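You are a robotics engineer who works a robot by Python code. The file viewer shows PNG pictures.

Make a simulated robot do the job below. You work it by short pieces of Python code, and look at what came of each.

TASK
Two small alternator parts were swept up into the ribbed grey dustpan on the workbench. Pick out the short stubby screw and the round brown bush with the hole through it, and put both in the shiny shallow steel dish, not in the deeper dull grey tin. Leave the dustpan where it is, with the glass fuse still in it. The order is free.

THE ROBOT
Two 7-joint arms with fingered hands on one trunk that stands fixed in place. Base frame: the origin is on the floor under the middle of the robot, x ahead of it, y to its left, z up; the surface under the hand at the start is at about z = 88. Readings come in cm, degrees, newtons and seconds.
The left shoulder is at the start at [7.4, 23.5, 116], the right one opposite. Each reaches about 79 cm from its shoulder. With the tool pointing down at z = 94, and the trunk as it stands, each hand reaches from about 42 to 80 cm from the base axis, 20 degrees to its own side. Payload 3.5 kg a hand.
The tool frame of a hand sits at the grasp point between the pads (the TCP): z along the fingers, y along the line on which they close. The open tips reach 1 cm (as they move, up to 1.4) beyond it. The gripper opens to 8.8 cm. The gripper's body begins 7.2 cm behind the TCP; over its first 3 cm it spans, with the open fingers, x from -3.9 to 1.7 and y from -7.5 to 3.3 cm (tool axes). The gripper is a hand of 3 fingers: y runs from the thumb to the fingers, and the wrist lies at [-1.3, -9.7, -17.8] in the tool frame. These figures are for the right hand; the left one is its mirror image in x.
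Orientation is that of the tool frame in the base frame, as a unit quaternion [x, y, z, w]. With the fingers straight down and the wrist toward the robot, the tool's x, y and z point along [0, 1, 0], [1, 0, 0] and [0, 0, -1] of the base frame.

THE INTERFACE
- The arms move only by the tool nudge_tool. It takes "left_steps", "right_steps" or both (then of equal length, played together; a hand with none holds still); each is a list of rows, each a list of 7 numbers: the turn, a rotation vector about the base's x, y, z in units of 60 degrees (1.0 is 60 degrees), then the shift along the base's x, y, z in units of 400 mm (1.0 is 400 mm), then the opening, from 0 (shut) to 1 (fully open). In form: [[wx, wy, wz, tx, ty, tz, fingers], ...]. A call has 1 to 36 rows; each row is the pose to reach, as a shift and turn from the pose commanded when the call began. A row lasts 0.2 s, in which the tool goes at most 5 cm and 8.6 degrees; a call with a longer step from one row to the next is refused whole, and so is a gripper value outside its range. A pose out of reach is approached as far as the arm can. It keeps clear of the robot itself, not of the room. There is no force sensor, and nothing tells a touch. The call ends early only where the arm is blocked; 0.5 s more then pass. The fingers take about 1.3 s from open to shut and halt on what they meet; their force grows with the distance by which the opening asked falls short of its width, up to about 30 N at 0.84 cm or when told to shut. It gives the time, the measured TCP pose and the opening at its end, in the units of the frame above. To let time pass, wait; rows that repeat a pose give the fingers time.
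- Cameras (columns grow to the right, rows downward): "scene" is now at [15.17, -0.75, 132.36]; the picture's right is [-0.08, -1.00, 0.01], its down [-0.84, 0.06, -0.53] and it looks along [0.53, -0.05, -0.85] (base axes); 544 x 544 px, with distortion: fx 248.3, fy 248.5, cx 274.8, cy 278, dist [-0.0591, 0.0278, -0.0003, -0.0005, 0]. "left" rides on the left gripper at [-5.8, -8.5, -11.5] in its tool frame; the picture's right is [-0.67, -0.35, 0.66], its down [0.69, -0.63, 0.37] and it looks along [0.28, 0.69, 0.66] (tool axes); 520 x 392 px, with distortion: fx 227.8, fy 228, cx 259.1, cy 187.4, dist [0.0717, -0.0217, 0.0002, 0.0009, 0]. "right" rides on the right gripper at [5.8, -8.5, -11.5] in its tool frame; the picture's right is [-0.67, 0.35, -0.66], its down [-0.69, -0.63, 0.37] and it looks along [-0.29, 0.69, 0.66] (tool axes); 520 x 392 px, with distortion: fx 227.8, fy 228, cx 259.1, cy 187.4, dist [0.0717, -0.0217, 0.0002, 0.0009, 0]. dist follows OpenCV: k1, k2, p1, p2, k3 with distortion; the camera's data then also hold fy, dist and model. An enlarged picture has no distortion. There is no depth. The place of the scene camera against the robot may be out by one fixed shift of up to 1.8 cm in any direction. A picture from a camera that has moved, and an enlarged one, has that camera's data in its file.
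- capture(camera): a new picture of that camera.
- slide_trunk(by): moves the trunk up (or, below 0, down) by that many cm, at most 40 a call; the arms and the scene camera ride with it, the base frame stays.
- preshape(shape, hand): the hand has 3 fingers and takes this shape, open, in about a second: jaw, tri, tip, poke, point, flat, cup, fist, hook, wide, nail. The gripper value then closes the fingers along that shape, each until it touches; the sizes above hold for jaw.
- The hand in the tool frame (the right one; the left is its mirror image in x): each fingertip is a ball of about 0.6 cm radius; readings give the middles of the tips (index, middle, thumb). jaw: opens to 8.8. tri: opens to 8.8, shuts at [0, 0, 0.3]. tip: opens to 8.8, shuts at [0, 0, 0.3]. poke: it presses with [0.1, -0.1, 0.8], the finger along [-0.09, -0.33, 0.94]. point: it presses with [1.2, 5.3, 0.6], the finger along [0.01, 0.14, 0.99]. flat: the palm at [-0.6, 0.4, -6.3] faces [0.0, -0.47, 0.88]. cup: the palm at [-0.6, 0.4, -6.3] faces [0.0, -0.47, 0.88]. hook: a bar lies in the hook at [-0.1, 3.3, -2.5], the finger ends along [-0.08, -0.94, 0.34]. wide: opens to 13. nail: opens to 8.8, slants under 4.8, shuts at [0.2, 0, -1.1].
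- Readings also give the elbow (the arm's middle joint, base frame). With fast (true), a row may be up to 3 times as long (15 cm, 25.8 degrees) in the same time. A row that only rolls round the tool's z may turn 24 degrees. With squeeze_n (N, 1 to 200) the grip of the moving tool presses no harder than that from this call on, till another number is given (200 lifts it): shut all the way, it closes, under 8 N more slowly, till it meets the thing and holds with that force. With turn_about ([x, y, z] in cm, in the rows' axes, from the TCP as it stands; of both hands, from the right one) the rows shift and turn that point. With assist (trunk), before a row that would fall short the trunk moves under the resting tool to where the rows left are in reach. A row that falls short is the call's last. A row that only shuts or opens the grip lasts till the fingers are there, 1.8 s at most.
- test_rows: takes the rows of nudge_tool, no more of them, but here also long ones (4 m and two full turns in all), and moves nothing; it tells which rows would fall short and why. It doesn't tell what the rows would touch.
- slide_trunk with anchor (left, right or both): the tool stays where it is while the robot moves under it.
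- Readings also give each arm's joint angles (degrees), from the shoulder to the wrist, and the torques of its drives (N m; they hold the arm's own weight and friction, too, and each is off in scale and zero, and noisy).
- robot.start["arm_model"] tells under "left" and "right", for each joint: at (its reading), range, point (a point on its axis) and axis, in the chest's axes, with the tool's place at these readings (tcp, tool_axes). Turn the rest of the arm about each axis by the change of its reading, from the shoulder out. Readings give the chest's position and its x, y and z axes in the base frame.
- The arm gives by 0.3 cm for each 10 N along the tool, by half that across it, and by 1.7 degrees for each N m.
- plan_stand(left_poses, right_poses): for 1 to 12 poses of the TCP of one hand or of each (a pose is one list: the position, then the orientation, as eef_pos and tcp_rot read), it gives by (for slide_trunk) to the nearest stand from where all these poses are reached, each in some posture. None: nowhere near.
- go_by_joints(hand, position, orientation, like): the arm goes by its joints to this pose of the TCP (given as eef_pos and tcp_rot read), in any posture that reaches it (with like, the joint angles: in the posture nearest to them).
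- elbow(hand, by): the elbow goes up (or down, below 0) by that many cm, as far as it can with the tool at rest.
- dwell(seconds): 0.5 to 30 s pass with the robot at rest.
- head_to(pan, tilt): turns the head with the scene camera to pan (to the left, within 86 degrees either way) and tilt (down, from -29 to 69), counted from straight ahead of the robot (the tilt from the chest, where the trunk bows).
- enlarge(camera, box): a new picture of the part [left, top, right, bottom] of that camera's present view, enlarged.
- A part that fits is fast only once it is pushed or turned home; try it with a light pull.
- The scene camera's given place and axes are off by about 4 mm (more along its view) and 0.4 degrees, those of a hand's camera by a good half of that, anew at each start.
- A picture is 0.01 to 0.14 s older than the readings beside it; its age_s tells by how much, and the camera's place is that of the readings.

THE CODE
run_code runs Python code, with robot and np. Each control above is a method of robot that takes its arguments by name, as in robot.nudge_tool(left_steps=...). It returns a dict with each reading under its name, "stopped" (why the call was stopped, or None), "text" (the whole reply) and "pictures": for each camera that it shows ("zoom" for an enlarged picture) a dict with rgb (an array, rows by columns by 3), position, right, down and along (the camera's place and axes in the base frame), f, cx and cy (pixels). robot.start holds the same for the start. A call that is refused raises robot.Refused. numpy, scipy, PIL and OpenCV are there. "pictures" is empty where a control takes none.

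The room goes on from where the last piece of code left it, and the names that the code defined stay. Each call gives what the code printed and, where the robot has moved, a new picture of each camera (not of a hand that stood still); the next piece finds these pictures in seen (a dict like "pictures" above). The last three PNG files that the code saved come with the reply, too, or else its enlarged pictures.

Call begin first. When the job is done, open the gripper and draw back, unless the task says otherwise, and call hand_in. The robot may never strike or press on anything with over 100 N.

Request:
begin()

```text
The code runs in /workdir/runs/start0.
time_s: 0.0
left_eef_pos: [52.11, 21.71, 115.72]
left_tcp_rot: [0.706, 0.708, -0.001, 0.0]
left_width: 8.79
left_shape: jaw
left_fingertips: [[-0.53, 4.9, 0.25], [0.88, 5.08, 0.27], [-0.03, -5.02, 0.04]]
left_joint angles: [90.2, 71.2, -46.0, 108.4, 113.4, -113.7, 92.9]
left_joint torques: [10.97, 4.05, 6.14, -1.42, -0.37, -0.09, 0.0]
left_elbow: [27.79, 44.98, 121.95]
right_eef_pos: [46.72, -26.66, 122.54]
right_tcp_rot: [0.706, 0.708, -0.001, -0.001]
right_width: 8.74
right_shape: jaw
right_fingertips: [[0.51, 4.94, 0.21], [-0.92, 5.03, 0.23], [0.07, -4.99, 0.08]]
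right_joint angles: [98.7, 84.9, -45.9, 110.6, 129.1, -117.0, 89.5]
right_joint torques: [9.67, 2.75, 4.91, -2.63, -0.21, 0.12, 0.0]
right_elbow: [22.03, -48.08, 126.39]
trunk travel left (down, up): [-22.5, 23.0]
chest position: [1.55, -0.01, 114.69]
chest axes: [[0.9898, 0.0, -0.1428], [0.0, 1.0, 0.0002], [0.1428, -0.0002, 0.9898]]
head pan, tilt: [-4.6, 49.7]
at 0 s; pictures: scene, right, left
```

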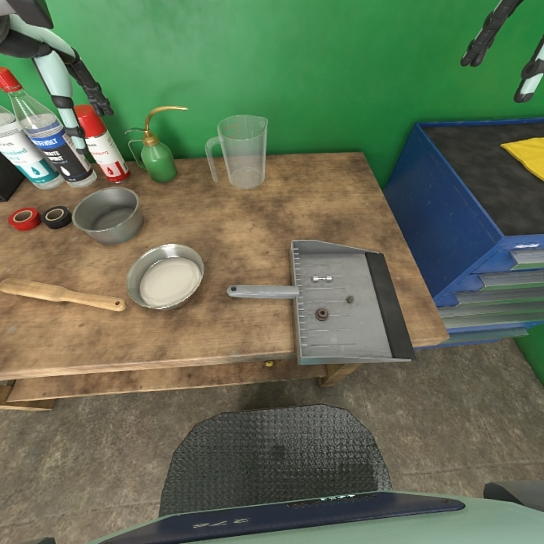

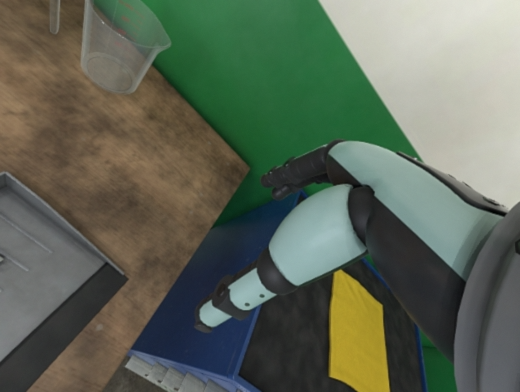

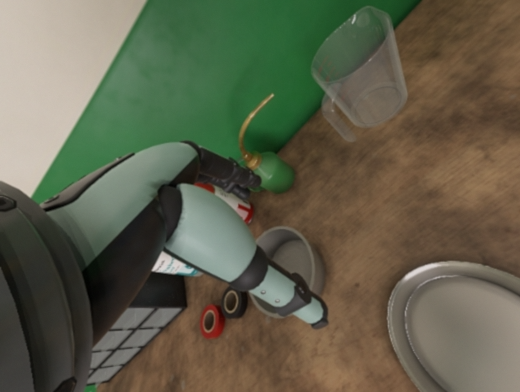

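```python
print(robot.start.keys())
for k,v in robot.start['pictures'].items():
    print(k,{a:b for a,b in v.items() if a!='rgb'})
print(robot.start['arm_model'])
z1=robot.enlarge(camera='scene',box=[280,230,420,370])
z2=robot.enlarge(camera='scene',box=[295,260,365,330])
z3=robot.enlarge(camera='scene',box=[65,175,215,325])
for z in (z1,z2,z3):
    print({a:b for a,b in z['pictures']['zoom'].items() if a!='rgb'}, z['pictures']['zoom']['rgb'].shape)
```

```text
dict_keys(['stopped', 'text', 'time_s', 'left_eef_pos', 'left_tcp_rot', 'left_width', 'left_shape', 'left_fingertips', 'left_joint angles', 'left_joint torques', 'left_elbow', 'right_eef_pos', 'right_tcp_rot', 'right_width', 'right_shape', 'right_fingertips', 'right_joint angles', 'right_joint torques', 'right_elbow', 'trunk travel left (down, up)', 'chest position', 'chest axes', 'head pan, tilt', 'pictures', 'arm_model'])
scene {'position': array([ 15.17,  -0.75, 132.36]), 'right': array([-0.0801, -0.9967,  0.0114]), 'down': array([-0.8443,  0.0618, -0.5323]), 'along': array([ 0.5299, -0.0523, -0.8465]), 'f': 248.3, 'cx': 274.8, 'cy': 278.0, 'fy': 248.5, 'dist': array([-0.0591,  0.0278, -0.0003, -0.0005,  0.    ]), 'model': 'radial', 'age_s': 0.038}
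right {'position': array([ 38.18, -20.92, 134.06]), 'right': array([ 0.3494, -0.6693,  0.6557]), 'down': array([-0.6289, -0.6862, -0.3654]), 'along': array([ 0.6946, -0.2846, -0.6607]), 'f': 227.8, 'cx': 259.1, 'cy': 187.4, 'fy': 228.0, 'dist': array([ 0.0717, -0.0217,  0.0002,  0.0009,  0.    ]), 'model': 'radial', 'age_s': 0.044}
left {'position': array([ 43.66,  15.93, 127.26]), 'right': array([-0.348 , -0.6708, -0.655 ]), 'down': array([-0.6322,  0.6838, -0.3644]), 'along': array([ 0.6923,  0.2873, -0.662 ]), 'f': 227.8, 'cx': 259.1, 'cy': 187.4, 'fy': 228.0, 'dist': array([ 0.0717, -0.0217,  0.0002,  0.0009,  0.    ]), 'model': 'radial', 'age_s': 0.022}
{'left': {'at': [90.24, 71.24, -45.99, 108.43, 113.38, -113.65, 92.91], 'range': [[-66.0, 170.0], [-23.0, 147.0], [-147.0, 147.0], [2.0, 144.0], [-164.0, 164.0], [-164.0, 164.0], [-172.0, 172.0]], 'point': [[3.63, 17.32, 0.08], [5.62, 23.47, 2.0], [10.92, 30.45, 4.19], [24.94, 44.98, 10.89], [30.4, 39.02, 16.06], [37.44, 23.03, 24.59], [41.35, 23.03, 20.72]], 'axis': [[0.0009, -0.9554, -0.2953], [-0.0071, -0.2953, 0.9554], [-0.5864, -0.7727, -0.2432], [0.5679, -0.178, -0.8036], [-0.3626, 0.8223, -0.4385], [-0.9638, 0.0429, -0.2631], [-0.7109, -0.0002, 0.7033]], 'slides': [False, False, False, False, False, False, False], 'tcp': [49.6, 21.76, 8.39], 'tool_axes': [[-0.0009, 1.0, -0.0006], [0.9895, 0.001, 0.1445], [0.1445, -0.0005, -0.9895]]}, 'right': {'at': [98.75, 84.88, -45.92, 110.57, 129.1, -116.99, 89.48], 'range': [[-66.0, 170.0], [-23.0, 147.0], [-147.0, 147.0], [2.0, 144.0], [-164.0, 164.0], [-164.0, 164.0], [-172.0, 172.0]], 'point': [[3.63, -17.28, 0.09], [5.59, -23.34, 2.29], [8.97, -31.17, 5.27], [18.44, -48.02, 14.17], [23.51, -42.84, 20.46], [30.95, -27.94, 30.48], [34.86, -27.94, 26.61]], 'axis': [[-0.0009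, -0.9553, 0.2957], [0.155, -0.2923, -0.9437], [0.3741, -0.8667, 0.3299], [-0.7474, -0.0712, 0.6606], [0.3826, 0.7667, 0.5156], [0.9645, -0.0064, 0.2639], [0.7109, 0.0006, -0.7033]], 'slides': [False, False, False, False, False, False, False], 'tcp': [43.11, -26.66, 14.28], 'tool_axes': [[-0.0014, 1.0, -0.0006], [0.9895, 0.0014, 0.1446], [0.1446, -0.0004, -0.9895]]}}
{'position': array([ 15.17,  -0.75, 132.36]), 'right': array([-0.0801, -0.9967,  0.0114]), 'down': array([-0.8443,  0.0618, -0.5323]), 'along': array([ 0.5299, -0.0523, -0.8465]), 'f': 941.2, 'cx': -19.9, 'cy': 186.1, 'age_s': 0.038} (544, 544, 3)
{'position': array([ 15.17,  -0.75, 132.36]), 'right': array([-0.0801, -0.9967,  0.0114]), 'down': array([-0.8443,  0.0618, -0.5323]), 'along': array([ 0.5299, -0.0523, -0.8465]), 'f': 1904.8, 'cx': -155.1, 'cy': 140.1, 'age_s': 0.038} (544, 544, 3)
{'position': array([ 15.17,  -0.75, 132.36]), 'right': array([-0.0801, -0.9967,  0.0114]), 'down': array([-0.8443,  0.0618, -0.5323]), 'along': array([ 0.5299, -0.0523, -0.8465]), 'f': 865.5, 'cx': 753.3, 'cy': 372.3, 'age_s': 0.038} (544, 544, 3)
at 0 s; pictures: 002_zoom.png, 003_zoom.png, 004_zoom.png
```

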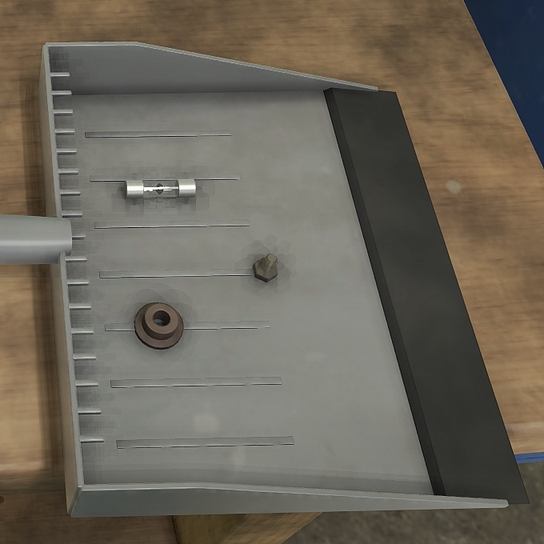

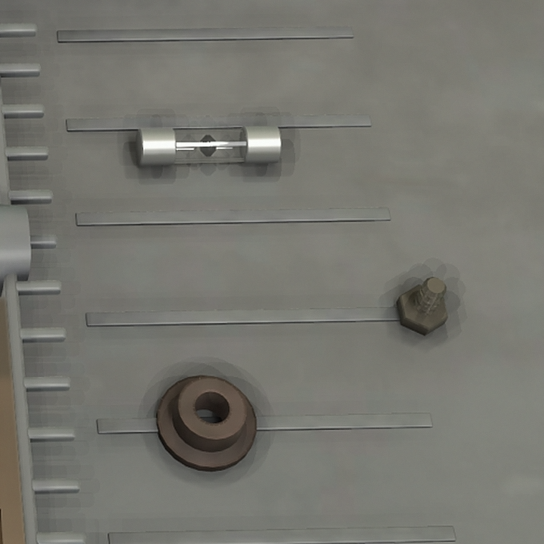

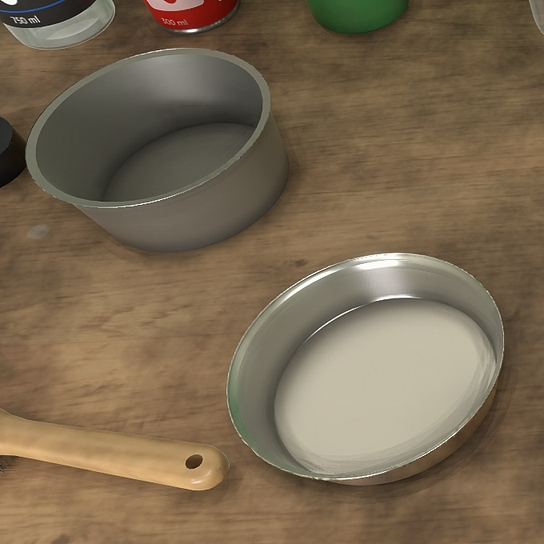

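```python
import cv2
from scipy.spatial.transform import Rotation as R
from PIL import Image
np.set_printoptions(precision=2,suppress=True,linewidth=150)
def ray(p,u,v):
    if 'dist' in p and p.get('dist') is not None:
        K=np.array([[p['f'],0,p['cx']],[0,p.get('fy',p['f']),p['cy']],[0,0,1]])
        x,y=cv2.undistortPoints(np.array([[[u,v]]],float),K,np.array(p['dist']))[0,0]
    else:
        x,y=(u-p['cx'])/p['f'],(v-p['cy'])/p['f']
    d=x*np.array(p['right'])+y*np.array(p['down'])+np.array(p['along'])
    return np.array(p['position'],float),d/np.linalg.norm(d)
def onz(p,u,v,z):
    o,d=ray(p,u,v); return o+d*(z-o[2])/d[2]
def proj(p,X):
    X=np.array(X,float)-p['position']
    c=np.array([X@p['right'],X@p['down'],X@p['along']])
    if 'dist' in p and p.get('dist') is not None:
        K=np.array([[p['f'],0,p['cx']],[0,p.get('fy',p['f']),p['cy']],[0,0,1]])
        return cv2.projectPoints(c[None],np.zeros(3),np.zeros(3),K,np.array(p['dist']))[0][0,0]
    return np.array([p['cx']+p['f']*c[0]/c[2],p['cy']+p['f']*c[1]/c[2]])
def tri(rays):
    A=np.zeros((3,3));b=np.zeros(3)
    for o,d in rays:
        M=np.eye(3)-np.outer(d,d);A+=M;b+=M@o
    X=np.linalg.solve(A,b)
    return X,[float(np.linalg.norm(np.cross(X-o,d))) for o,d in rays]
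Z1,Z2,Z3=[z['pictures']['zoom'] for z in (z1,z2,z3)]
S0=robot.start['pictures']
print('bush',onz(Z2,207,424,88.5),'bush top',onz(Z2,211,405,89.3))
print('bush w',onz(Z2,157,424,88.5),onz(Z2,257,424,88.5),onz(Z2,178,405,89.3),onz(Z2,245,405,89.3))
print('screw',onz(Z2,422,312,88.6),onz(Z2,397,312,88.6),onz(Z2,447,312,88.6), onz(Z2,434,285,89.8))
print('fuse',onz(Z2,138,147,88.6),onz(Z2,282,145,88.6))
for n,(u,v) in dict(a=(50,95),b=(80,485),c=(526,502),d=(396,92)).items(): print(n,onz(Z1,u,v,88.2))
print('wall top',onz(Z1,45,45,92),onz(Z1,78,487,92))
print('dish',onz(Z3,385,385,88.2),onz(Z3,365,367,91))
print('jug',onz(S0['scene'],247,177,88),onz(S0['right'],112,72,88),onz(S0['left'],378,103,88))
print('corner',tri([ray(S0['scene'],363,152),ray(S0['right'],250,168)]))
print('pancorner',tri([ray(Z1,396,92),ray(S0['right'],127,278)]))
print('pancorner2',tri([ray(Z1,135,43),ray(S0['right'],3,172)]))
```

```text
bush [ 33.63 -11.79  88.5 ] bush top [ 33.79 -11.78  89.3 ]
bush w [ 33.73 -10.55  88.5 ] [ 33.54 -13.04  88.5 ] [ 33.85 -10.97  89.3 ] [ 33.73 -12.62  89.3 ]
screw [ 36.26 -17.87  88.6 ] [ 36.31 -17.23  88.6 ] [ 36.21 -18.52  88.6 ] [ 36.41 -17.89  89.8 ]
fuse [ 41.76 -11.37  88.6 ] [ 41.54 -15.29  88.6 ]
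a [48.85 -8.11 88.2 ]
b [26.2  -6.78 88.2 ]
c [ 23.84 -27.18  88.2 ]
d [ 47.6 -28.7  88.2]
wall top [49.47 -7.62 92.  ] [25.17 -6.16 92.  ]
dish [43.52 18.41 88.2 ] [43.01 18.48 91.  ]
jug [77.57  1.71 88.  ] [78.69  3.31 88.  ] [77.46  2.25 88.  ]
corner (array([ 88.69, -35.13,  88.35]), [0.5924418373991096, 0.5924418373990884])
pancorner (array([ 47.63, -27.98,  88.71]), [0.5633449408356663, 0.5633449408356407])
pancorner2 (array([46.15, -9.79, 98.26]), [2.1258635919086712, 2.125863591908666])
at 0 s; pictures: none, as the robot has not moved
```

```python
R0=R.from_matrix(np.array([[0,1,0],[1,0,0],[0,0,-1]]).T)
def Q(yaw): return (R.from_euler('z',yaw,degrees=True)*R0)
for yaw in (-30,0,20,30,45,60,75,90,120):
    q=list(Q(yaw).as_quat())
    res=[]
    for pts in ([[33.6,-11.8,89],[33.6,-11.8,100]],[[36.3,-17.9,89],[36.3,-17.9,100]],[[43.5,18.4,90],[43.5,18.4,100]]):
        try:
            r=robot.plan_stand(right_poses=[p+q for p in pts])
            res.append(r['text'][:130])
        except Exception as e: res.append(str(e))
    print(yaw,res)
```

```text
-30 ['by: 20.0', 'by: 10.0', 'by: 0.0']
0 ['by: 10.0', 'by: 10.0', 'by: -10.0']
20 ['by: 10.0', 'by: 0.0', 'by: 0.0']
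30 ['by: 10.0', 'by: 0.0', 'by: 0.0']
45 ['by: 0.0', 'by: 0.0', 'by: 0.0']
60 ['by: 0.0', 'by: 0.0', 'by: 0.0']
75 ['by: 0.0', 'by: 0.0', 'by: -10.0']
90 ['by: 0.0', 'by: 0.0', 'by: -10.0']
120 ['by: 0.0', 'by: 0.0', 'by: -10.0']
at 0 s; pictures: scene
```

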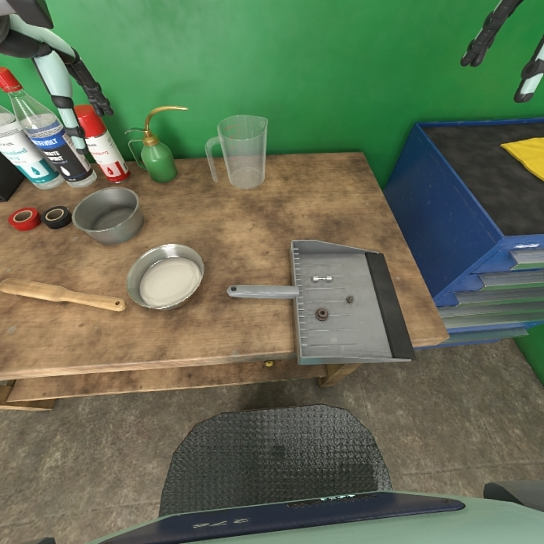

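```python
last=dict(robot.start)
cmd={h:[np.array(last[h+'_eef_pos'],float),R.from_quat(last[h+'_tcp_rot']),1.0] for h in ('left','right')}
def mkrows(h,wps,step=3.0,astep=7.0):
    # wps: list of (pos, rot, grip)
    p0,r0,g0=cmd[h]; p,r,g=p0,r0,g0; rows=[]
    for (P,Rr,G) in wps:
        P=p if P is None else np.array(P,float); Rr=r if Rr is None else Rr; G=g if G is None else G
        rv=(Rr*r.inv()).as_rotvec()
        n=max(1,int(np.ceil(np.linalg.norm(P-p)/step-1e-6)),int(np.ceil(np.degrees(np.linalg.norm(rv))/astep-1e-6)))
        for i in range(1,n+1):
            t=i/n
            rr=R.from_rotvec(rv*t)*r
            rows.append([float(x) for x in list(np.degrees((rr*r0.inv()).as_rotvec())/60)+list((p+(P-p)*t-p0)/40)+[g+(G-g)*t]])
        p,r,g=P,Rr,G
    return rows,[p,r,g]
def show(r,h):
    print('t',r['time_s'],'stopped',r['stopped'],h,r[h+'_eef_pos'],'err deg',np.degrees((R.from_quat(r[h+'_tcp_rot'])*cmd[h][1].inv()).as_rotvec()),'w',r[h+'_width'],'\n  tips',r[h+'_fingertips'],'elbow',r[h+'_elbow'],'\n  q',r[h+'_joint angles'],'tau',r[h+'_joint torques'],'chest',r['chest position'])
def test(h,wps,**k):
    rows,_=mkrows(h,wps,**k)
    print(robot.test_rows(**{h+'_steps':rows})['text'])
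def move(h,wps,step=3.0,astep=7.0,**k):
    global last
    rows,end=mkrows(h,wps,step,astep)
    r=robot.nudge_tool(**{h+'_steps':rows},**k); last=r
    cmd[h]=end
    show(r,h)
    if r['stopped'] or np.linalg.norm(np.array(r[h+'_eef_pos'])-end[0])>0.8:
        print('SHORT',r['text'][:600])
    return r
test('right',[([38,-20,108],Q(45),None),([36.3,-17.9,100],None,None),([36.3,-17.9,89],None,None)])
test('right',[([38,-20,108],Q(45),None),([33.6,-11.8,100],None,None),([33.6,-11.8,89],None,None)])
test('right',[([38,-20,108],Q(20),None),([33.6,-11.8,100],None,None),([33.6,-11.8,89],None,None)])
test('right',[([38,-20,108],Q(45),None),([43.5,18.4,100],None,None),([43.5,18.4,90],None,None)],step=4)
test('left',[([42,42,122],None,None)])
```

```text
every row is in reach
right fingertips at the last pose, as now bent (base frame): [[39.2, -14.1, 88.9], [40.3, -15.0, 88.8], [32.6, -21.5, 89.0]]
right hand would fall short: row 10, 11, 12, 13, 14, 15, 16 (row 10: joint 4 at its end (1 is at the shoulder); short by 0.9 cm and 0.0 degrees; the last pose is in reach with the trunk moved by 5.0 cm; with assist the robot looks for a place from which the rows are in reach)
right fingertips at the last pose, as now bent (base frame): [[36.5, -8.0, 88.9], [37.6, -8.9, 88.8], [29.9, -15.4, 89.0]]
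right hand would fall short: row 8, 9, 10, 11, 12, 13, 14, 15, 16 (row 8: joint 4 at its end (1 is at the shoulder); short by 0.9 cm and 0.0 degrees; the last pose is in reach with the trunk moved by 5.0 cm; with assist the robot looks for a place from which the rows are in reach)
right fingertips at the last pose, as now bent (base frame): [[37.8, -9.7, 88.9], [38.4, -11.0, 88.8], [28.7, -13.5, 89.0]]
every row is in reach
right fingertips at the last pose, as now bent (base frame): [[46.4, 22.2, 89.9], [47.5, 21.3, 89.8], [39.8, 14.8, 90.0]]
every row is in reach
left fingertips at the last pose, as now bent (base frame): [[46.9, 41.5, 122.0], [47.0, 42.9, 121.9], [37.0, 42.0, 122.1]]
at 0 s; pictures: scene
```

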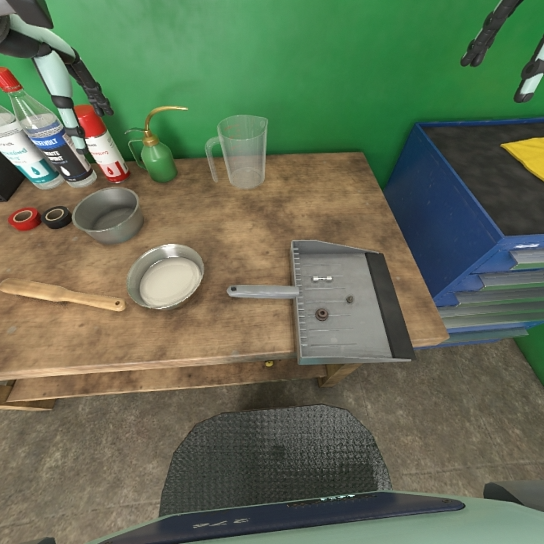

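```python
r=robot.slide_trunk(by=10); print(r['text'])
for h in ('left','right'): cmd[h][0]=np.array(r[h+'_eef_pos']); cmd[h][1]=R.from_quat(r[h+'_tcp_rot'])
move('left',[([44,42,126],None,None)])
test('right',[([38,-20,108],Q(45),None),([33.6,-11.8,100],None,None),([33.6,-11.8,89],None,None)])
test('right',[([38,-20,108],Q(20),None),([33.6,-11.8,100],None,None),([33.6,-11.8,89],None,None)])
test('right',[([38,-20,108],Q(0),None),([33.6,-11.8,100],None,None),([33.6,-11.8,89],None,None)])
test('right',[([38,-20,108],Q(45),None),([43.5,18.4,100],None,None),([43.5,18.4,90],None,None)],step=4)
```

```text
time_s: 1.8
left_eef_pos: [52.2, 21.77, 125.56]
left_tcp_rot: [0.707, 0.707, -0.001, 0.001]
left_width: 8.79
left_shape: jaw
left_fingertips: [[-0.53, 4.9, 0.25], [0.88, 5.08, 0.27], [-0.03, -5.02, 0.04]]
left_joint angles: [93.3, 70.3, -60.2, 102.3, 109.4, -100.9, 84.9]
left_joint torques: [11.81, 4.06, 6.75, -1.22, -0.23, -0.14, 0.07]
left_elbow: [24.78, 44.28, 135.5]
right_eef_pos: [46.74, -26.72, 132.34]
right_tcp_rot: [0.706, 0.708, -0.001, 0.0]
right_width: 8.75
right_shape: jaw
right_fingertips: [[0.51, 4.94, 0.21], [-0.92, 5.03, 0.23], [0.07, -4.99, 0.08]]
right_joint angles: [99.5, 82.2, -57.2, 105.7, 123.8, -108.2, 82.4]
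right_joint torques: [10.9, 2.78, 5.69, -2.52, -0.13, 0.07, 0.05]
right_elbow: [19.61, -47.17, 137.9]
trunk travel left (down, up): [-32.5, 13.0]
chest position: [-1.19, -0.07, 125.0]
chest axes: [[0.9988, 0.0, -0.0489], [0.0, 1.0, 0.0002], [0.0489, -0.0002, 0.9988]]
head pan, tilt: [-4.6, 49.7]
t 3.8 stopped None left [44.01, 42.27, 126.28] err deg [ 0.   -0.16  0.  ] w 8.79 
  tips [[-0.53, 4.9, 0.25], [0.88, 5.08, 0.27], [-0.03, -5.02, 0.04]] elbow [7.75, 51.87, 136.15] 
  q [75.9, 106.4, -51.9, 106.1, 121.8, -83.2, 48.5] tau [6.29, 4.4, 6.37, -2.01, -0.27, 0.06, -0.03] chest [-1.52, 0.07, 124.93]
every row is in reach
right fingertips at the last pose, as now bent (base frame): [[36.5, -8.0, 89.1], [37.6, -8.9, 89.0], [29.8, -15.3, 89.2]]
every row is in reach
right fingertips at the last pose, as now bent (base frame): [[37.8, -9.6, 89.1], [38.4, -10.9, 89.0], [28.7, -13.5, 89.2]]
every row is in reach
right fingertips at the last pose, as now bent (base frame): [[38.3, -11.3, 89.1], [38.4, -12.7, 89.0], [28.4, -11.8, 89.2]]
every row is in reach
right fingertips at the last pose, as now bent (base frame): [[46.4, 22.2, 90.1], [47.5, 21.3, 90.0], [39.7, 14.9, 90.2]]
at 4 s; pictures: scene, right, left
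```

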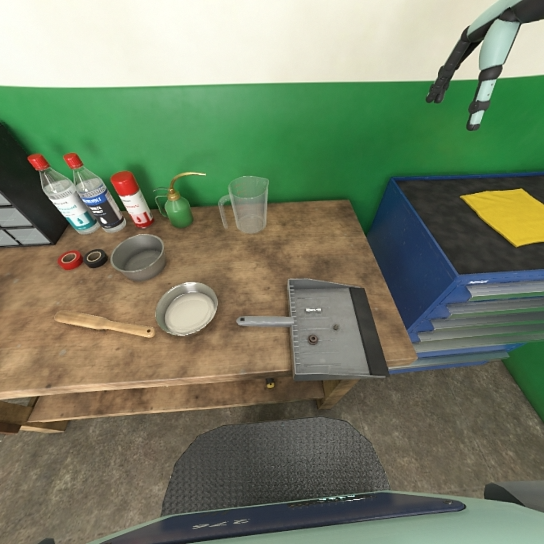

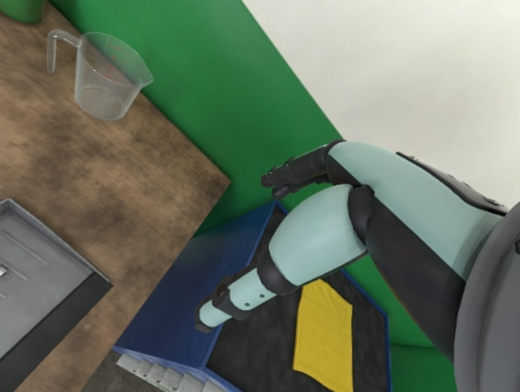

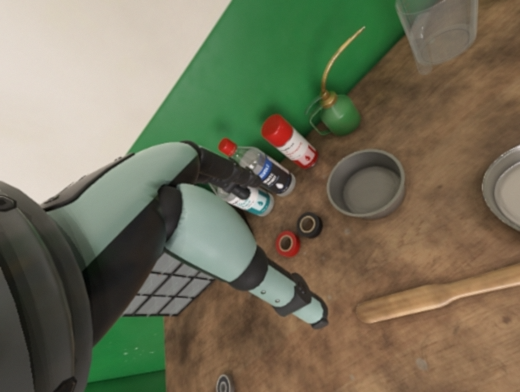

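```python
r=robot.preshape(shape='nail',hand='right'); show(r,'right')
r=move('right',[([36,-20,104],Q(20),None)])
za=robot.capture(camera='right')['pictures']['right']
print(proj(za,[33.6,-11.8,88.5]),proj(za,[36.3,-17.9,88.5]),proj(za,[41.7,-13.3,88.5]))
```

```text
t 4.7 stopped None right [46.62, -26.53, 132.49] err deg [ 0.   -0.16  0.  ] w 8.58 
  tips [[-0.03, 4.78, 0.21], [-0.85, -0.2, -3.52], [0.07, -4.99, 0.08]] elbow [19.61, -47.17, 137.9] 
  q [99.6, 82.2, -57.2, 105.6, 123.8, -108.2, 82.5] tau [10.54, 2.43, 5.37, -2.36, -0.16, 0.11, 0.04] chest [-1.3, 0.02, 124.95]
t 7.4 stopped None right [35.73, -20.09, 104.28] err deg [ 0.23  0.12 -0.05] w 8.58 
  tips [[-0.03, 4.78, 0.21], [-0.8, -0.35, -3.86], [0.07, -4.99, 0.08]] elbow [15.79, -51.03, 119.71] 
  q [37.1, 74.3, -37.1, 144.1, 76.5, -87.9, 81.5] tau [8.09, 6.86, 5.04, 0.49, -0.02, 0.09, 0.0] chest [-1.4, -0.05, 124.94]
[ 95.84 210.01] [152.95 246.02] [172.53 192.44]
at 7 s; pictures: scene, right
```

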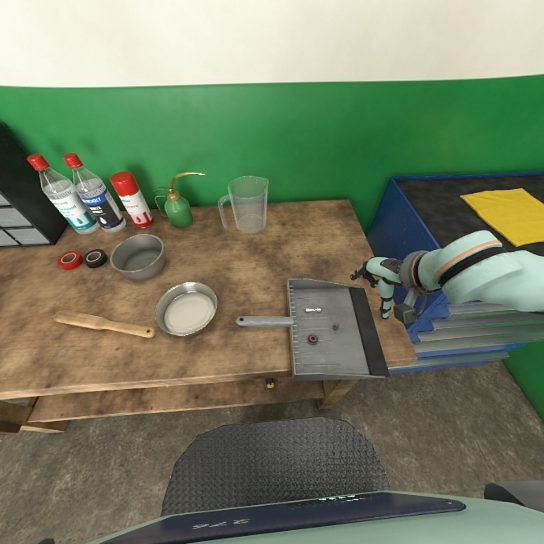

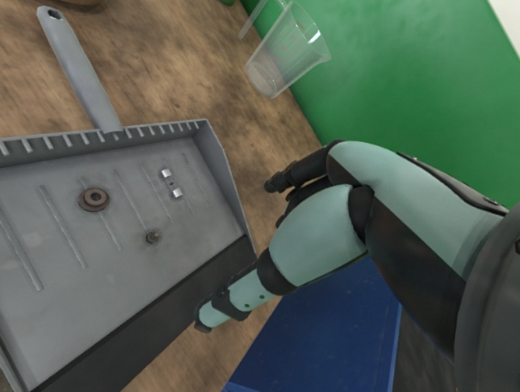

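```python
def zoom(cam,X,half=45):
    p=robot.capture(camera=cam)['pictures'][cam]
    u,v=proj(p,X); H,W=p['rgb'].shape[:2]
    l=int(np.clip(u-half,0,W-2*half)); t=int(np.clip(v-half,0,H-2*half))
    return robot.enlarge(camera=cam,box=[l,t,l+2*half,t+2*half])['pictures']['zoom']
A1=zoom('right',[35.5,-14.5,89],60)
r=move('right',[([36,-18,96],Q(20),0.35)])
A2=zoom('right',[35.5,-14.5,89],80)
print(A1['rgb'].shape)
```

```text
t 9.3 stopped None right [35.86, -17.98, 96.29] err deg [ 0.16  0.03 -0.05] w 3.01 
  tips [[0.11, 2.11, -0.96], [-0.83, -0.28, -4.05], [0.18, -2.2, -1.23]] elbow [15.33, -48.75, 113.04] 
  q [29.0, 63.5, -45.5, 139.0, 57.4, -86.1, 79.7] tau [7.6, 6.39, 4.58, 1.64, -0.16, 0.11, -0.01] chest [-1.39, 0.13, 124.87]
(392, 520, 3)
at 9 s; pictures: scene, right, 051_zoom.png, 054_zoom.png
```

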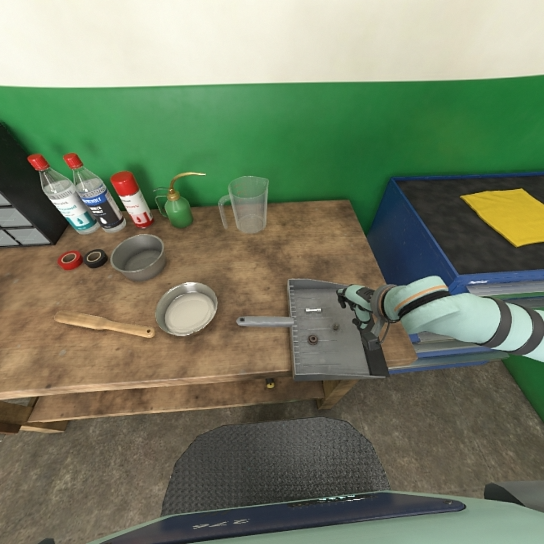

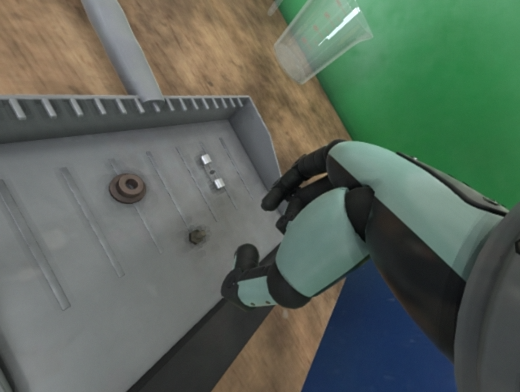

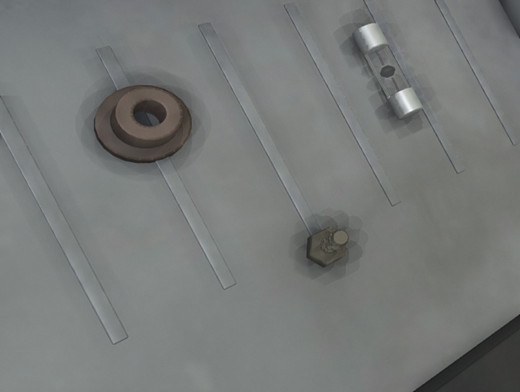

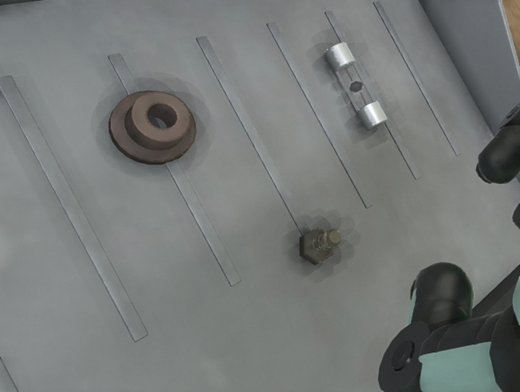

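```python
pts={'bushtop':[(149,112),(162,115),(211,405)],'screwtop':[(340.5,237),(335,236.5),(434,285)],'fuse':[(388,71),(356,86.5),(208,146)],
'rib3 end':[(229,287),(236,283.5),(432,420)],'rib2 end':[(120,340.5),(141,338.5),(455,534)],'rib4 start':[(204,24),(201,37.5),(87,319)],'rib3 start':[(103,48),(114,54.5),(97,427)]}
for k,v in pts.items():
    print(k,tri([ray(A1,*v[0]),ray(A2,*v[1])]),tri([ray(A1,*v[0]),ray(A2,*v[1]),ray(Z2,*v[2])]))
test('right',[([38,-20,97],Q(75),None)])
r=move('right',[([38,-20,97],Q(75),None)])
A3=zoom('right',[35.5,-14.5,89],70)
```

```text
bushtop (array([ 33.76, -10.89,  90.1 ]), [0.009247150377104423, 0.009247150377107079]) (array([ 33.17, -11.24,  91.32]), [0.20104936466054277, 0.05503332003800018, 0.24272945153229403])
screwtop (array([ 36.46, -17.02,  90.47]), [0.0112212109758602, 0.011221210975856212]) (array([ 35.62, -17.02,  91.87]), [0.23270334152866662, 0.12516207253069117, 0.23038513083458184])
fuse (array([ 41.8 , -12.34,  89.27]), [0.004206382912125521, 0.004206382912123545]) (array([ 40.57, -12.65,  90.78]), [0.2679175936303653, 0.08381381359635481, 0.20905768879616674])
rib3 end (array([ 33.44, -16.6 ,  88.94]), [0.02358561545051341, 0.023585615450504503]) (array([ 32.8 , -16.63,  90.44]), [0.2080535653616028, 0.14950968173007853, 0.27748259493314964])
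rib2 end (array([ 30.5 , -16.41,  88.79]), [0.0075715854979608, 0.007571585497971057]) (array([ 30.04, -16.48,  90.27]), [0.19790015275224696, 0.17463275308791176, 0.32782387534997787])
rib4 start (array([36.95, -8.37, 88.96]), [0.000936758440365969, 0.0009367584403689764]) (array([36.15, -8.88, 90.28]), [0.23421196361574745, 0.01946611506699777, 0.25204834212777766])
rib3 start (array([33.93, -8.23, 89.07]), [0.01161907376910573, 0.011619073769102397]) (array([33.36, -8.69, 90.21]), [0.224576708552226, 0.07776149073541752, 0.3009622005992931])
every row is in reach
right fingertips at the last pose, as now bent (base frame): [[38.2, -17.9, 98.3], [38.5, -20.5, 101.3], [37.1, -22.1, 98.5]]
t 11.8 stopped None right [37.77, -20.01, 97.38] err deg [0.26 0.2  0.07] w 3.04 
  tips [[0.11, 2.11, -0.96], [-0.74, -0.31, -4.07], [0.18, -2.2, -1.23]] elbow [16.63, -50.12, 118.57] 
  q [38.0, 72.2, -46.8, 119.1, 107.6, -60.4, -14.0] tau [8.97, 7.2, 5.87, 0.85, 0.19, 0.38, 0.06] chest [-1.36, 0.11, 124.9]
at 12 s; pictures: scene, right, 059_zoom.png
```

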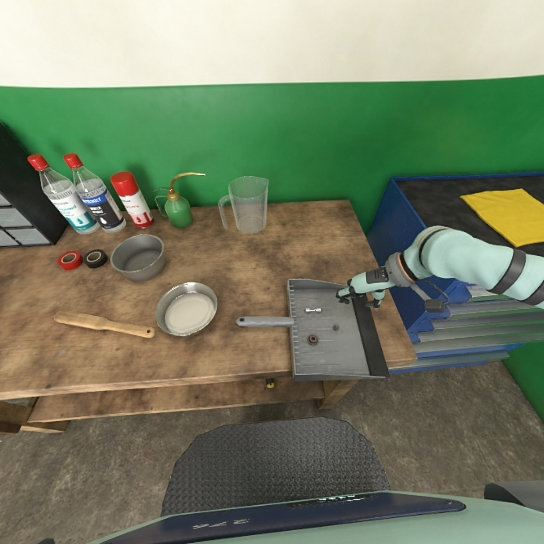

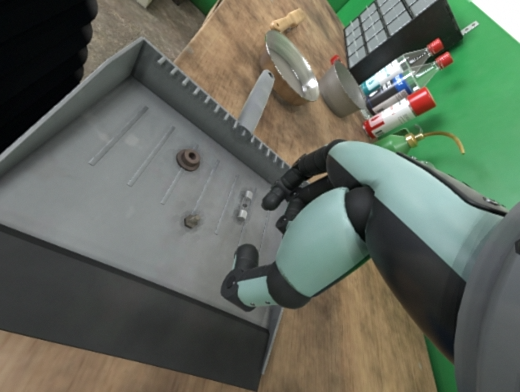

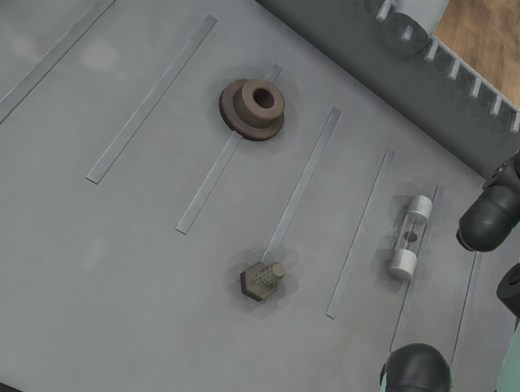

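```python
p3={'bushtop':(263.5,98.5),'screwtop':(278,269.5),'fuse':(411,237),'rib3 end':(181,232),'rib2 end':(92,181),'rib4 start':(336.5,109),'rib3 start':(278,64.5)}
for k,v in pts.items():
    print(k,tri([ray(A1,*v[0]),ray(A2,*v[1]),ray(A3,*p3[k])]))
B1=zoom('right',[36.5,-17,89.5],22)
B2=zoom('right',[33.8,-10.9,89.5],22)
print(B1['f'],B2['f'])
```

```text
bushtop (array([ 34.08, -10.67,  89.23]), [0.05035929390323033, 0.06692272121594987, 0.025296669929028643])
screwtop (array([ 36.78, -17.05,  89.83]), [0.06788695187906817, 0.06522040940754782, 0.027579065338072226])
fuse (array([ 42.26, -12.24,  88.64]), [0.07780468515571394, 0.05880169907682199, 0.030973869785956516])
rib3 end (array([ 33.73, -16.61,  88.15]), [0.07628397801479077, 0.05086489054868656, 0.02676496584753385])
rib2 end (array([ 30.64, -16.42,  88.15]), [0.04312235784481386, 0.03350135707920543, 0.010546235766838144])
rib4 start (array([37.28, -8.14, 88.28]), [0.043251949098761046, 0.06432763016145829, 0.03026000562460075])
rib3 start (array([34.2 , -7.96, 88.32]), [0.039826516854482706, 0.05522047881759969, 0.01864230657409574])
2038.9 2042.8
at 12 s; pictures: 062_zoom.png, 064_zoom.png
```

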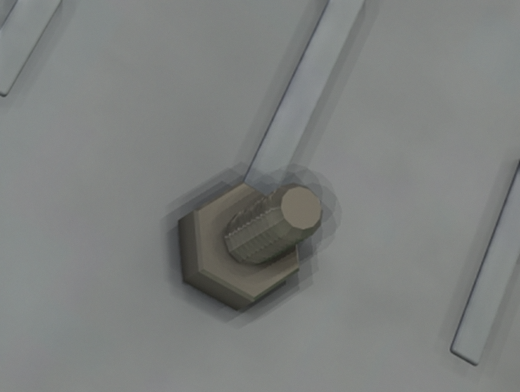

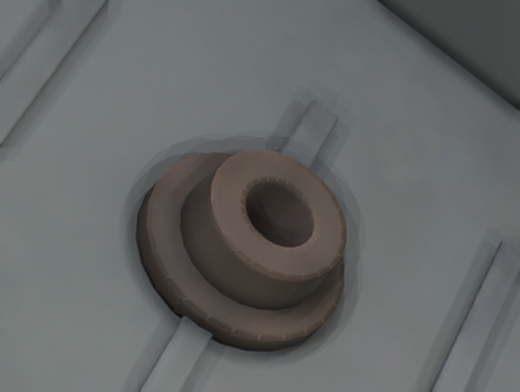

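```python
for z in (88.55,88.7):
    V=np.array([onz(B1,u,v,z) for u,v in [(194,212),(247,183),(298,267),(253,298),(199,270)]]); print(V)
    print('centre',(V[0]+V[2])/2,(V[1]+V[3])/2,np.linalg.norm(V[0]-V[2]),np.linalg.norm(V[1]-V[3]))
    for a,b in ((0,1),(2,3),(3,4),(4,0)): d=V[b]-V[a]; print(np.degrees(np.arctan2(d[1],d[0]))%60,end=' ')
print('screwtop',onz(B1,300.5,207,89.83))
V=np.array([onz(B2,u,v,89.23) for u,v in [(211,190),(255,149),(347,235),(300,279),(279,213)]]);print(V)
V=np.array([onz(B2,u,v,88.45) for u,v in [(146,215),(200,154),(235,334),(300,333),(175,295)]]);print(V)
cur=robot.capture(camera='right')['pictures']['right']
print('wall top corner near',onz(cur,141,38,92),onz(cur,141,38,93),onz(cur,141,38,94),'bottom',onz(cur,131,77,88.2))
print(tri([ray(Z1,45,45),ray(za,207,120)]), tri([ray(Z1,78,487),ray(cur,141,38)]))
```

```text
[[ 36.15 -17.04  88.55]
 [ 36.58 -16.45  88.55]
 [ 37.47 -17.07  88.55]
 [ 37.12 -17.63  88.55]
 [ 36.44 -17.61  88.55]]
centre [ 36.81 -17.06  88.55] [ 36.85 -17.04  88.55] 1.322592422233061 1.2991859575578069
54.03628844431439 57.22681108967912 58.30398572622815 56.856654721528585 [[ 36.11 -17.11  88.7 ]
 [ 36.53 -16.52  88.7 ]
 [ 37.42 -17.15  88.7 ]
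 [ 37.06 -17.7   88.7 ]
 [ 36.39 -17.68  88.7 ]]
centre [ 36.76 -17.13  88.7 ] [ 36.8  -17.11  88.7 ] 1.3128099339029276 1.2895765939664026
54.0362884443149 57.22681108967903 58.30398572622818 56.85665472152833 screwtop [ 36.79 -17.07  89.83]
[[ 33.25 -10.94  89.23]
 [ 33.48 -10.04  89.23]
 [ 34.9  -10.39  89.23]
 [ 34.61 -11.36  89.23]
 [ 34.06 -10.68  89.23]]
[[ 32.85 -11.16  88.45]
 [ 33.07  -9.93  88.45]
 [ 34.37 -11.97  88.45]
 [ 35.07 -11.45  88.45]
 [ 33.56 -11.94  88.45]]
wall top corner near [24.71 -4.19 92.  ] [25.02 -5.54 93.  ] [25.33 -6.89 94.  ] bottom [25.38 -5.33 88.2 ]
(array([47.82, -7.3 , 94.29]), [0.2347752079679535, 0.23477520796795057]) (array([24.99, -5.95, 93.25]), [0.1302930888246665, 0.13029308882467025])
at 12 s; pictures: none, as the robot has not moved
```

```python
def tipsb(r,h='right'):
    Rr=R.from_quat(r[h+'_tcp_rot']); T=np.array(r[h+'_eef_pos'])+Rr.apply(np.array(r[h+'_fingertips']))
    return T
SC=np.array([36.8,-17.07,88.2])
r=move('right',[([37,-17.2,95],Q(27),0.26),([37,-17.2,91],None,None)],step=2)
T=tipsb(r);print(T,(T[0]+T[2])/2)
C1=zoom('right',[36.8,-17,90.5],55)
print([proj(C1,t) for t in T], proj(C1,[36.8,-17.07,89.83]))
```

```text
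t 14.2 stopped None right [36.74, -17.18, 91.21] err deg [ 0.16  0.04 -0.18] w 2.32 
  tips [[0.15, 1.75, -0.93], [-0.74, -0.31, -4.07], [0.14, -1.89, -1.21]] elbow [14.97, -47.67, 110.52] 
  q [26.4, 59.8, -49.9, 130.3, 49.6, -73.3, 66.2] tau [8.17, 5.9, 4.91, 2.54, -0.15, 0.13, 0.03] chest [-1.4, 0.14, 124.9]
[[ 38.23 -16.26  92.14]
 [ 36.8  -17.99  95.28]
 [ 34.99 -17.91  92.42]] [ 36.61 -17.09  92.28]
[array([347.39, 115.7 ]), array([481.73, 183.79]), array([284.75, 268.36])] [243.07 212.41]
at 14 s; pictures: scene, right, 068_zoom.png
```

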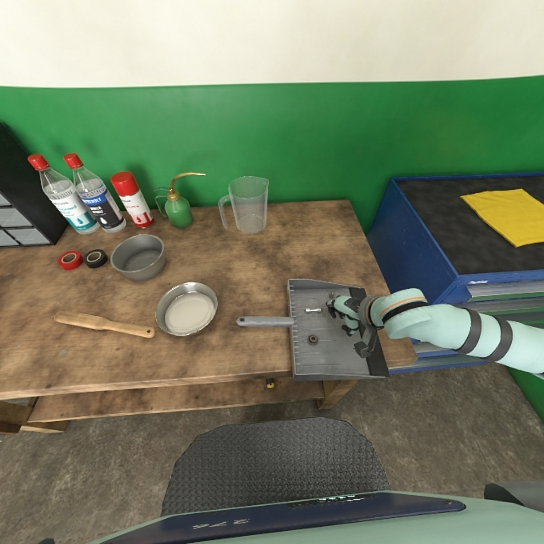

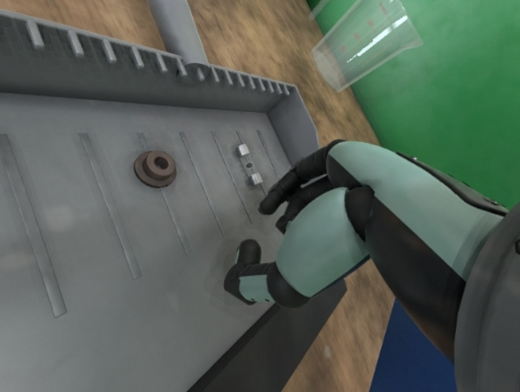

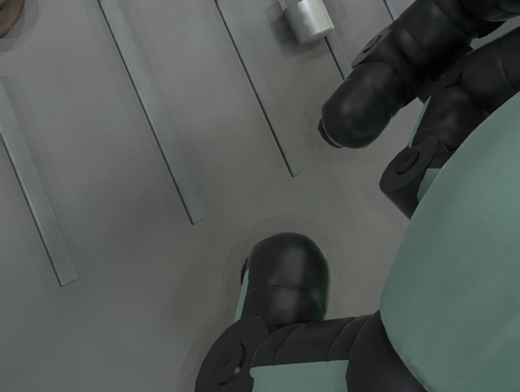

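```python
for n,X in dict(rib3end=(33.73,-16.61,88.15),rib2end=(30.64,-16.42,88.15),screwbase=(36.8,-17.07,88.2),bush=(34.08,-10.67,89.23),fuse=(42.26,-12.24,88.64)).items():
    print(n,proj(C1,X),proj(seen['right'],X))
for uv in [(68,283),(197,222),(295,175)]: print(onz(C1,*uv,88.2))
z=robot.enlarge(camera='scene',box=[290,280,390,380])
z=robot.enlarge(camera='right',box=[130,130,350,350])
```

```text
rib3end [ 62.35 278.76] [186.55 252.23]
rib2end [-112.8  360.2] [135.73 276.34]
screwbase [197.03 230.55] [224.57 238.33]
bush [-33.06 -39.98] [159.68 162.64]
fuse [278.97 -30.66] [247.46 165.51]
[ 33.77 -16.72  88.2 ]
[ 36.89 -16.91  88.2 ]
[ 40.01 -17.09  88.2 ]
at 14 s; pictures: 070_zoom.png, 071_zoom.png
```

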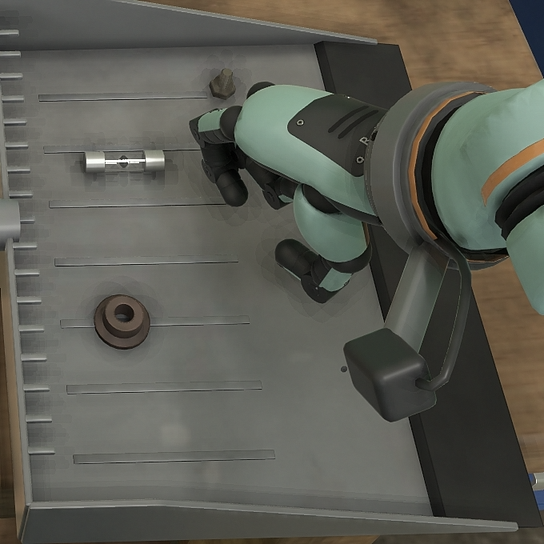

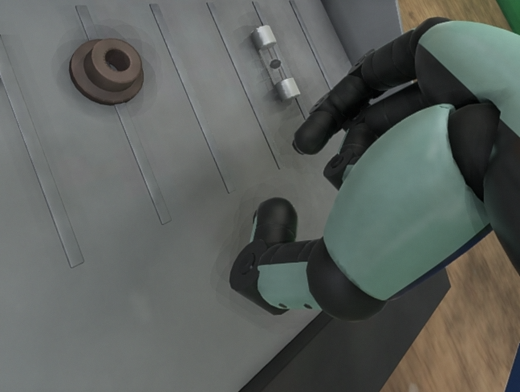

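```python
r=move('right',[([37,-17.2,97],None,None),([43,-22,98],Q(20),None)],step=2)
D1=zoom('right',[45.5,-17,89],45)
r=move('right',[([48,-22,97],Q(75),None)],step=2)
D2=zoom('right',[45.5,-17,89],45)
```

```text
t 16.3 stopped None right [42.68, -22.18, 98.38] err deg [0.   0.   0.04] w 2.32 
  tips [[0.15, 1.75, -0.93], [-0.74, -0.31, -4.07], [0.14, -1.89, -1.21]] elbow [16.47, -49.74, 116.48] 
  q [35.1, 68.4, -42.3, 126.4, 66.9, -74.4, 65.4] tau [8.63, 6.54, 5.61, 1.35, -0.21, 0.15, 0.01] chest [-1.37, 0.12, 124.9]
t 18.6 stopped None right [47.78, -21.97, 97.23] err deg [0.24 0.08 0.05] w 2.32 
  tips [[0.15, 1.75, -0.93], [-0.74, -0.31, -4.07], [0.14, -1.89, -1.21]] elbow [21.82, -46.76, 116.33] 
  q [45.8, 60.2, -44.5, 93.7, 117.6, -72.8, -24.8] tau [12.76, 6.91, 6.12, 0.66, 0.32, 0.26, -0.03] chest [-1.35, 0.12, 124.9]
at 19 s; pictures: scene, right, 074_zoom.png, 077_zoom.png
```

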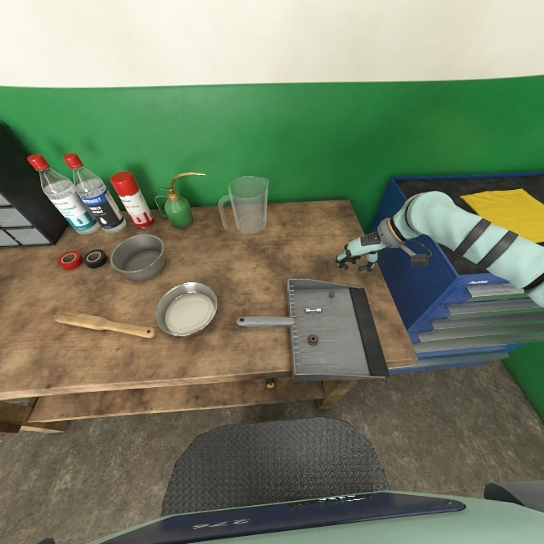

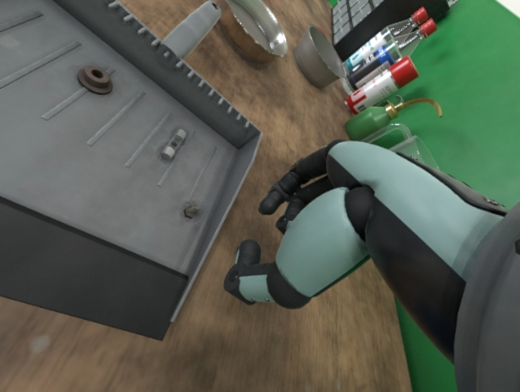

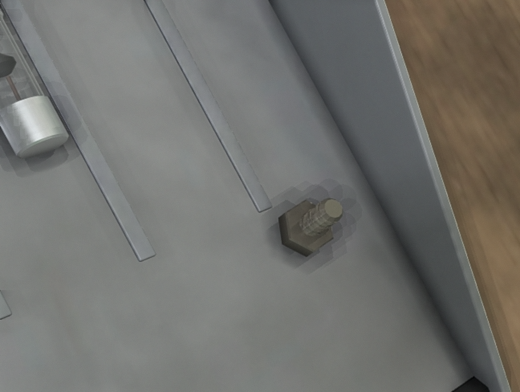

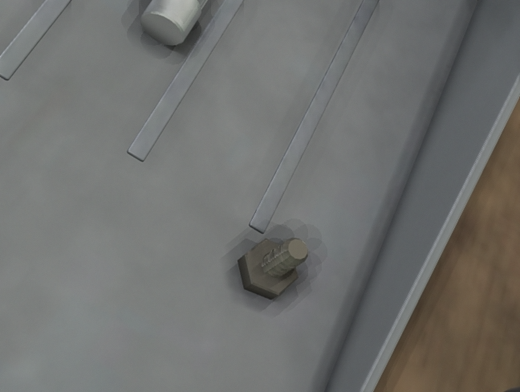

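```python
print('screwtop',tri([ray(D1,333,208.5),ray(D2,297,249)]))
print('rib7 end',tri([ray(D1,265,210),ray(D2,256,230)]))
print('rib6 end',tri([ray(D1,147,259),ray(D2,135,156)]))
# wall base line and top line
for p,L in ((D1,[(270,0),(475,375)]),(D2,[(478,0),(328,392)])): print('base',[onz(p,*uv,88.2) for uv in L])
def plane(p,a,b):
    o,d1=ray(p,*a);_,d2=ray(p,*b);n=np.cross(d1,d2);return o,n/np.linalg.norm(n)
o1,n1=plane(D1,(380,0),(503,392));o2,n2=plane(D2,(520,88),(366,392))
for y in (-12,-15,-18,-21,-24):
    print(y,np.linalg.solve(np.array([n1,n2,[0,1,0]]),[n1@o1,n2@o2,y]))
E1=zoom('right',[46.3,-18,89],18)
```

```text
screwtop (array([ 46.46, -18.13,  89.89]), [0.021888060390743067, 0.021888060390740666])
rib7 end (array([ 45.94, -17.27,  88.23]), [0.010743188150007663, 0.010743188149994259])
rib6 end (array([ 42.82, -17.1 ,  88.29]), [0.0060661206485081035, 0.006066120648500857])
base [array([ 49.36, -12.29,  88.2 ]), array([ 48.75, -23.65,  88.2 ])]
base [array([49.59, -6.41, 88.2 ]), array([ 48.93, -20.07,  88.2 ])]
-12 [ 49.46 -12.    92.62]
-15 [ 49.29 -15.    91.7 ]
-18 [ 49.12 -18.    90.79]
-21 [ 48.94 -21.    89.87]
-24 [ 48.77 -24.    88.96]
at 19 s; pictures: 080_zoom.png
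```

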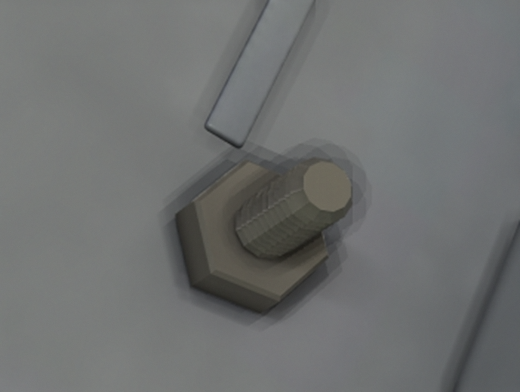

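```python
V=np.array([onz(E1,u,v,88.65) for u,v in [(194,205),(250,163),(327,253),(278,297),(213,272)]]); print(V)
print('centre',(V[0]+V[2])/2,(V[1]+V[3])/2)
for a,b in ((0,1),(2,3),(3,4),(4,0)): d=V[b]-V[a]; print(np.degrees(np.arctan2(d[1],d[0]))%60,end=' ')
test('right',[([46.7,-18.1,95],Q(87),None),([46.7,-18.1,87.3],None,None)])
test('right',[([46.7,-18.1,98],Q(87),None),([43.5,18.4,98],Q(60),None),([43.5,18.4,88],None,None)])
```

```text
[[ 45.81 -18.22  88.65]
 [ 46.13 -17.59  88.65]
 [ 47.12 -18.04  88.65]
 [ 46.84 -18.65  88.65]
 [ 46.2  -18.72  88.65]]
centre [ 46.46 -18.13  88.65] [ 46.48 -18.12  88.65]
2.831841226465123 5.2507475414316644 6.024964785923771 8.10962720564217 every row is in reach
right fingertips at the last pose, as now bent (base frame): [[46.5, -16.4, 88.6], [47.2, -18.4, 91.6], [46.3, -20.0, 88.8]]
every row is in reach
right fingertips at the last pose, as now bent (base frame): [[44.0, 20.0, 89.3], [43.7, 17.8, 92.3], [42.2, 16.8, 89.5]]
at 19 s; pictures: scene
```

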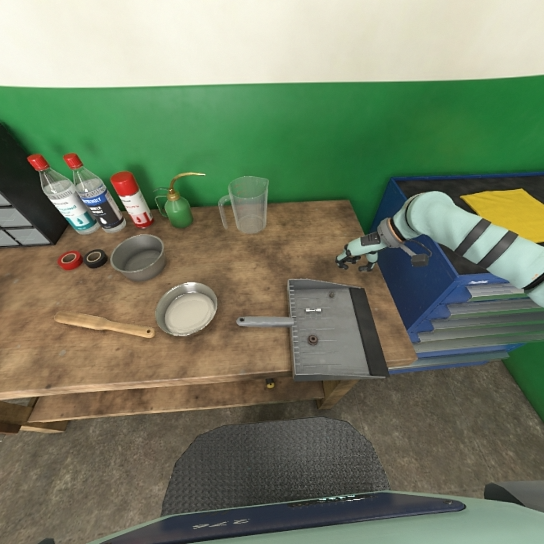

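```python
SC=np.array([46.47,-18.13,88.22])
r=move('right',[([46.85,-18.0,95],Q(95),None),([46.85,-18.0,90.8],None,None)],step=1.5)
T=tipsb(r);print(T,(T[0]+T[2])/2)
C1=zoom('right',SC+[0,0,2],55)
print([proj(C1,t) for t in T], proj(C1,SC+[0,0,1.67]))
z=robot.enlarge(camera='scene',box=[290,250,390,350])
```

```text
t 20.7 stopped None right [46.56, -17.94, 91.21] err deg [ 0.11  0.12 -0.3 ] w 2.32 
  tips [[0.15, 1.75, -0.93], [-0.74, -0.31, -4.07], [0.14, -1.89, -1.21]] elbow [23.8, -42.29, 112.21] 
  q [46.1, 48.7, -47.7, 83.5, 121.2, -81.5, -43.2] tau [13.29, 6.43, 5.56, 1.59, 0.34, 0.27, 0.02] chest [-1.42, 0.07, 124.9]
[[ 46.27 -16.21  92.14]
 [ 47.33 -18.2   95.28]
 [ 46.58 -19.84  92.42]] [ 46.42 -18.02  92.28]
[array([360.06,  97.78]), array([492.02, 163.03]), array([297.2, 247.1])] [251.09 203.18]
at 21 s; pictures: scene, right, 086_zoom.png, 087_zoom.png
```

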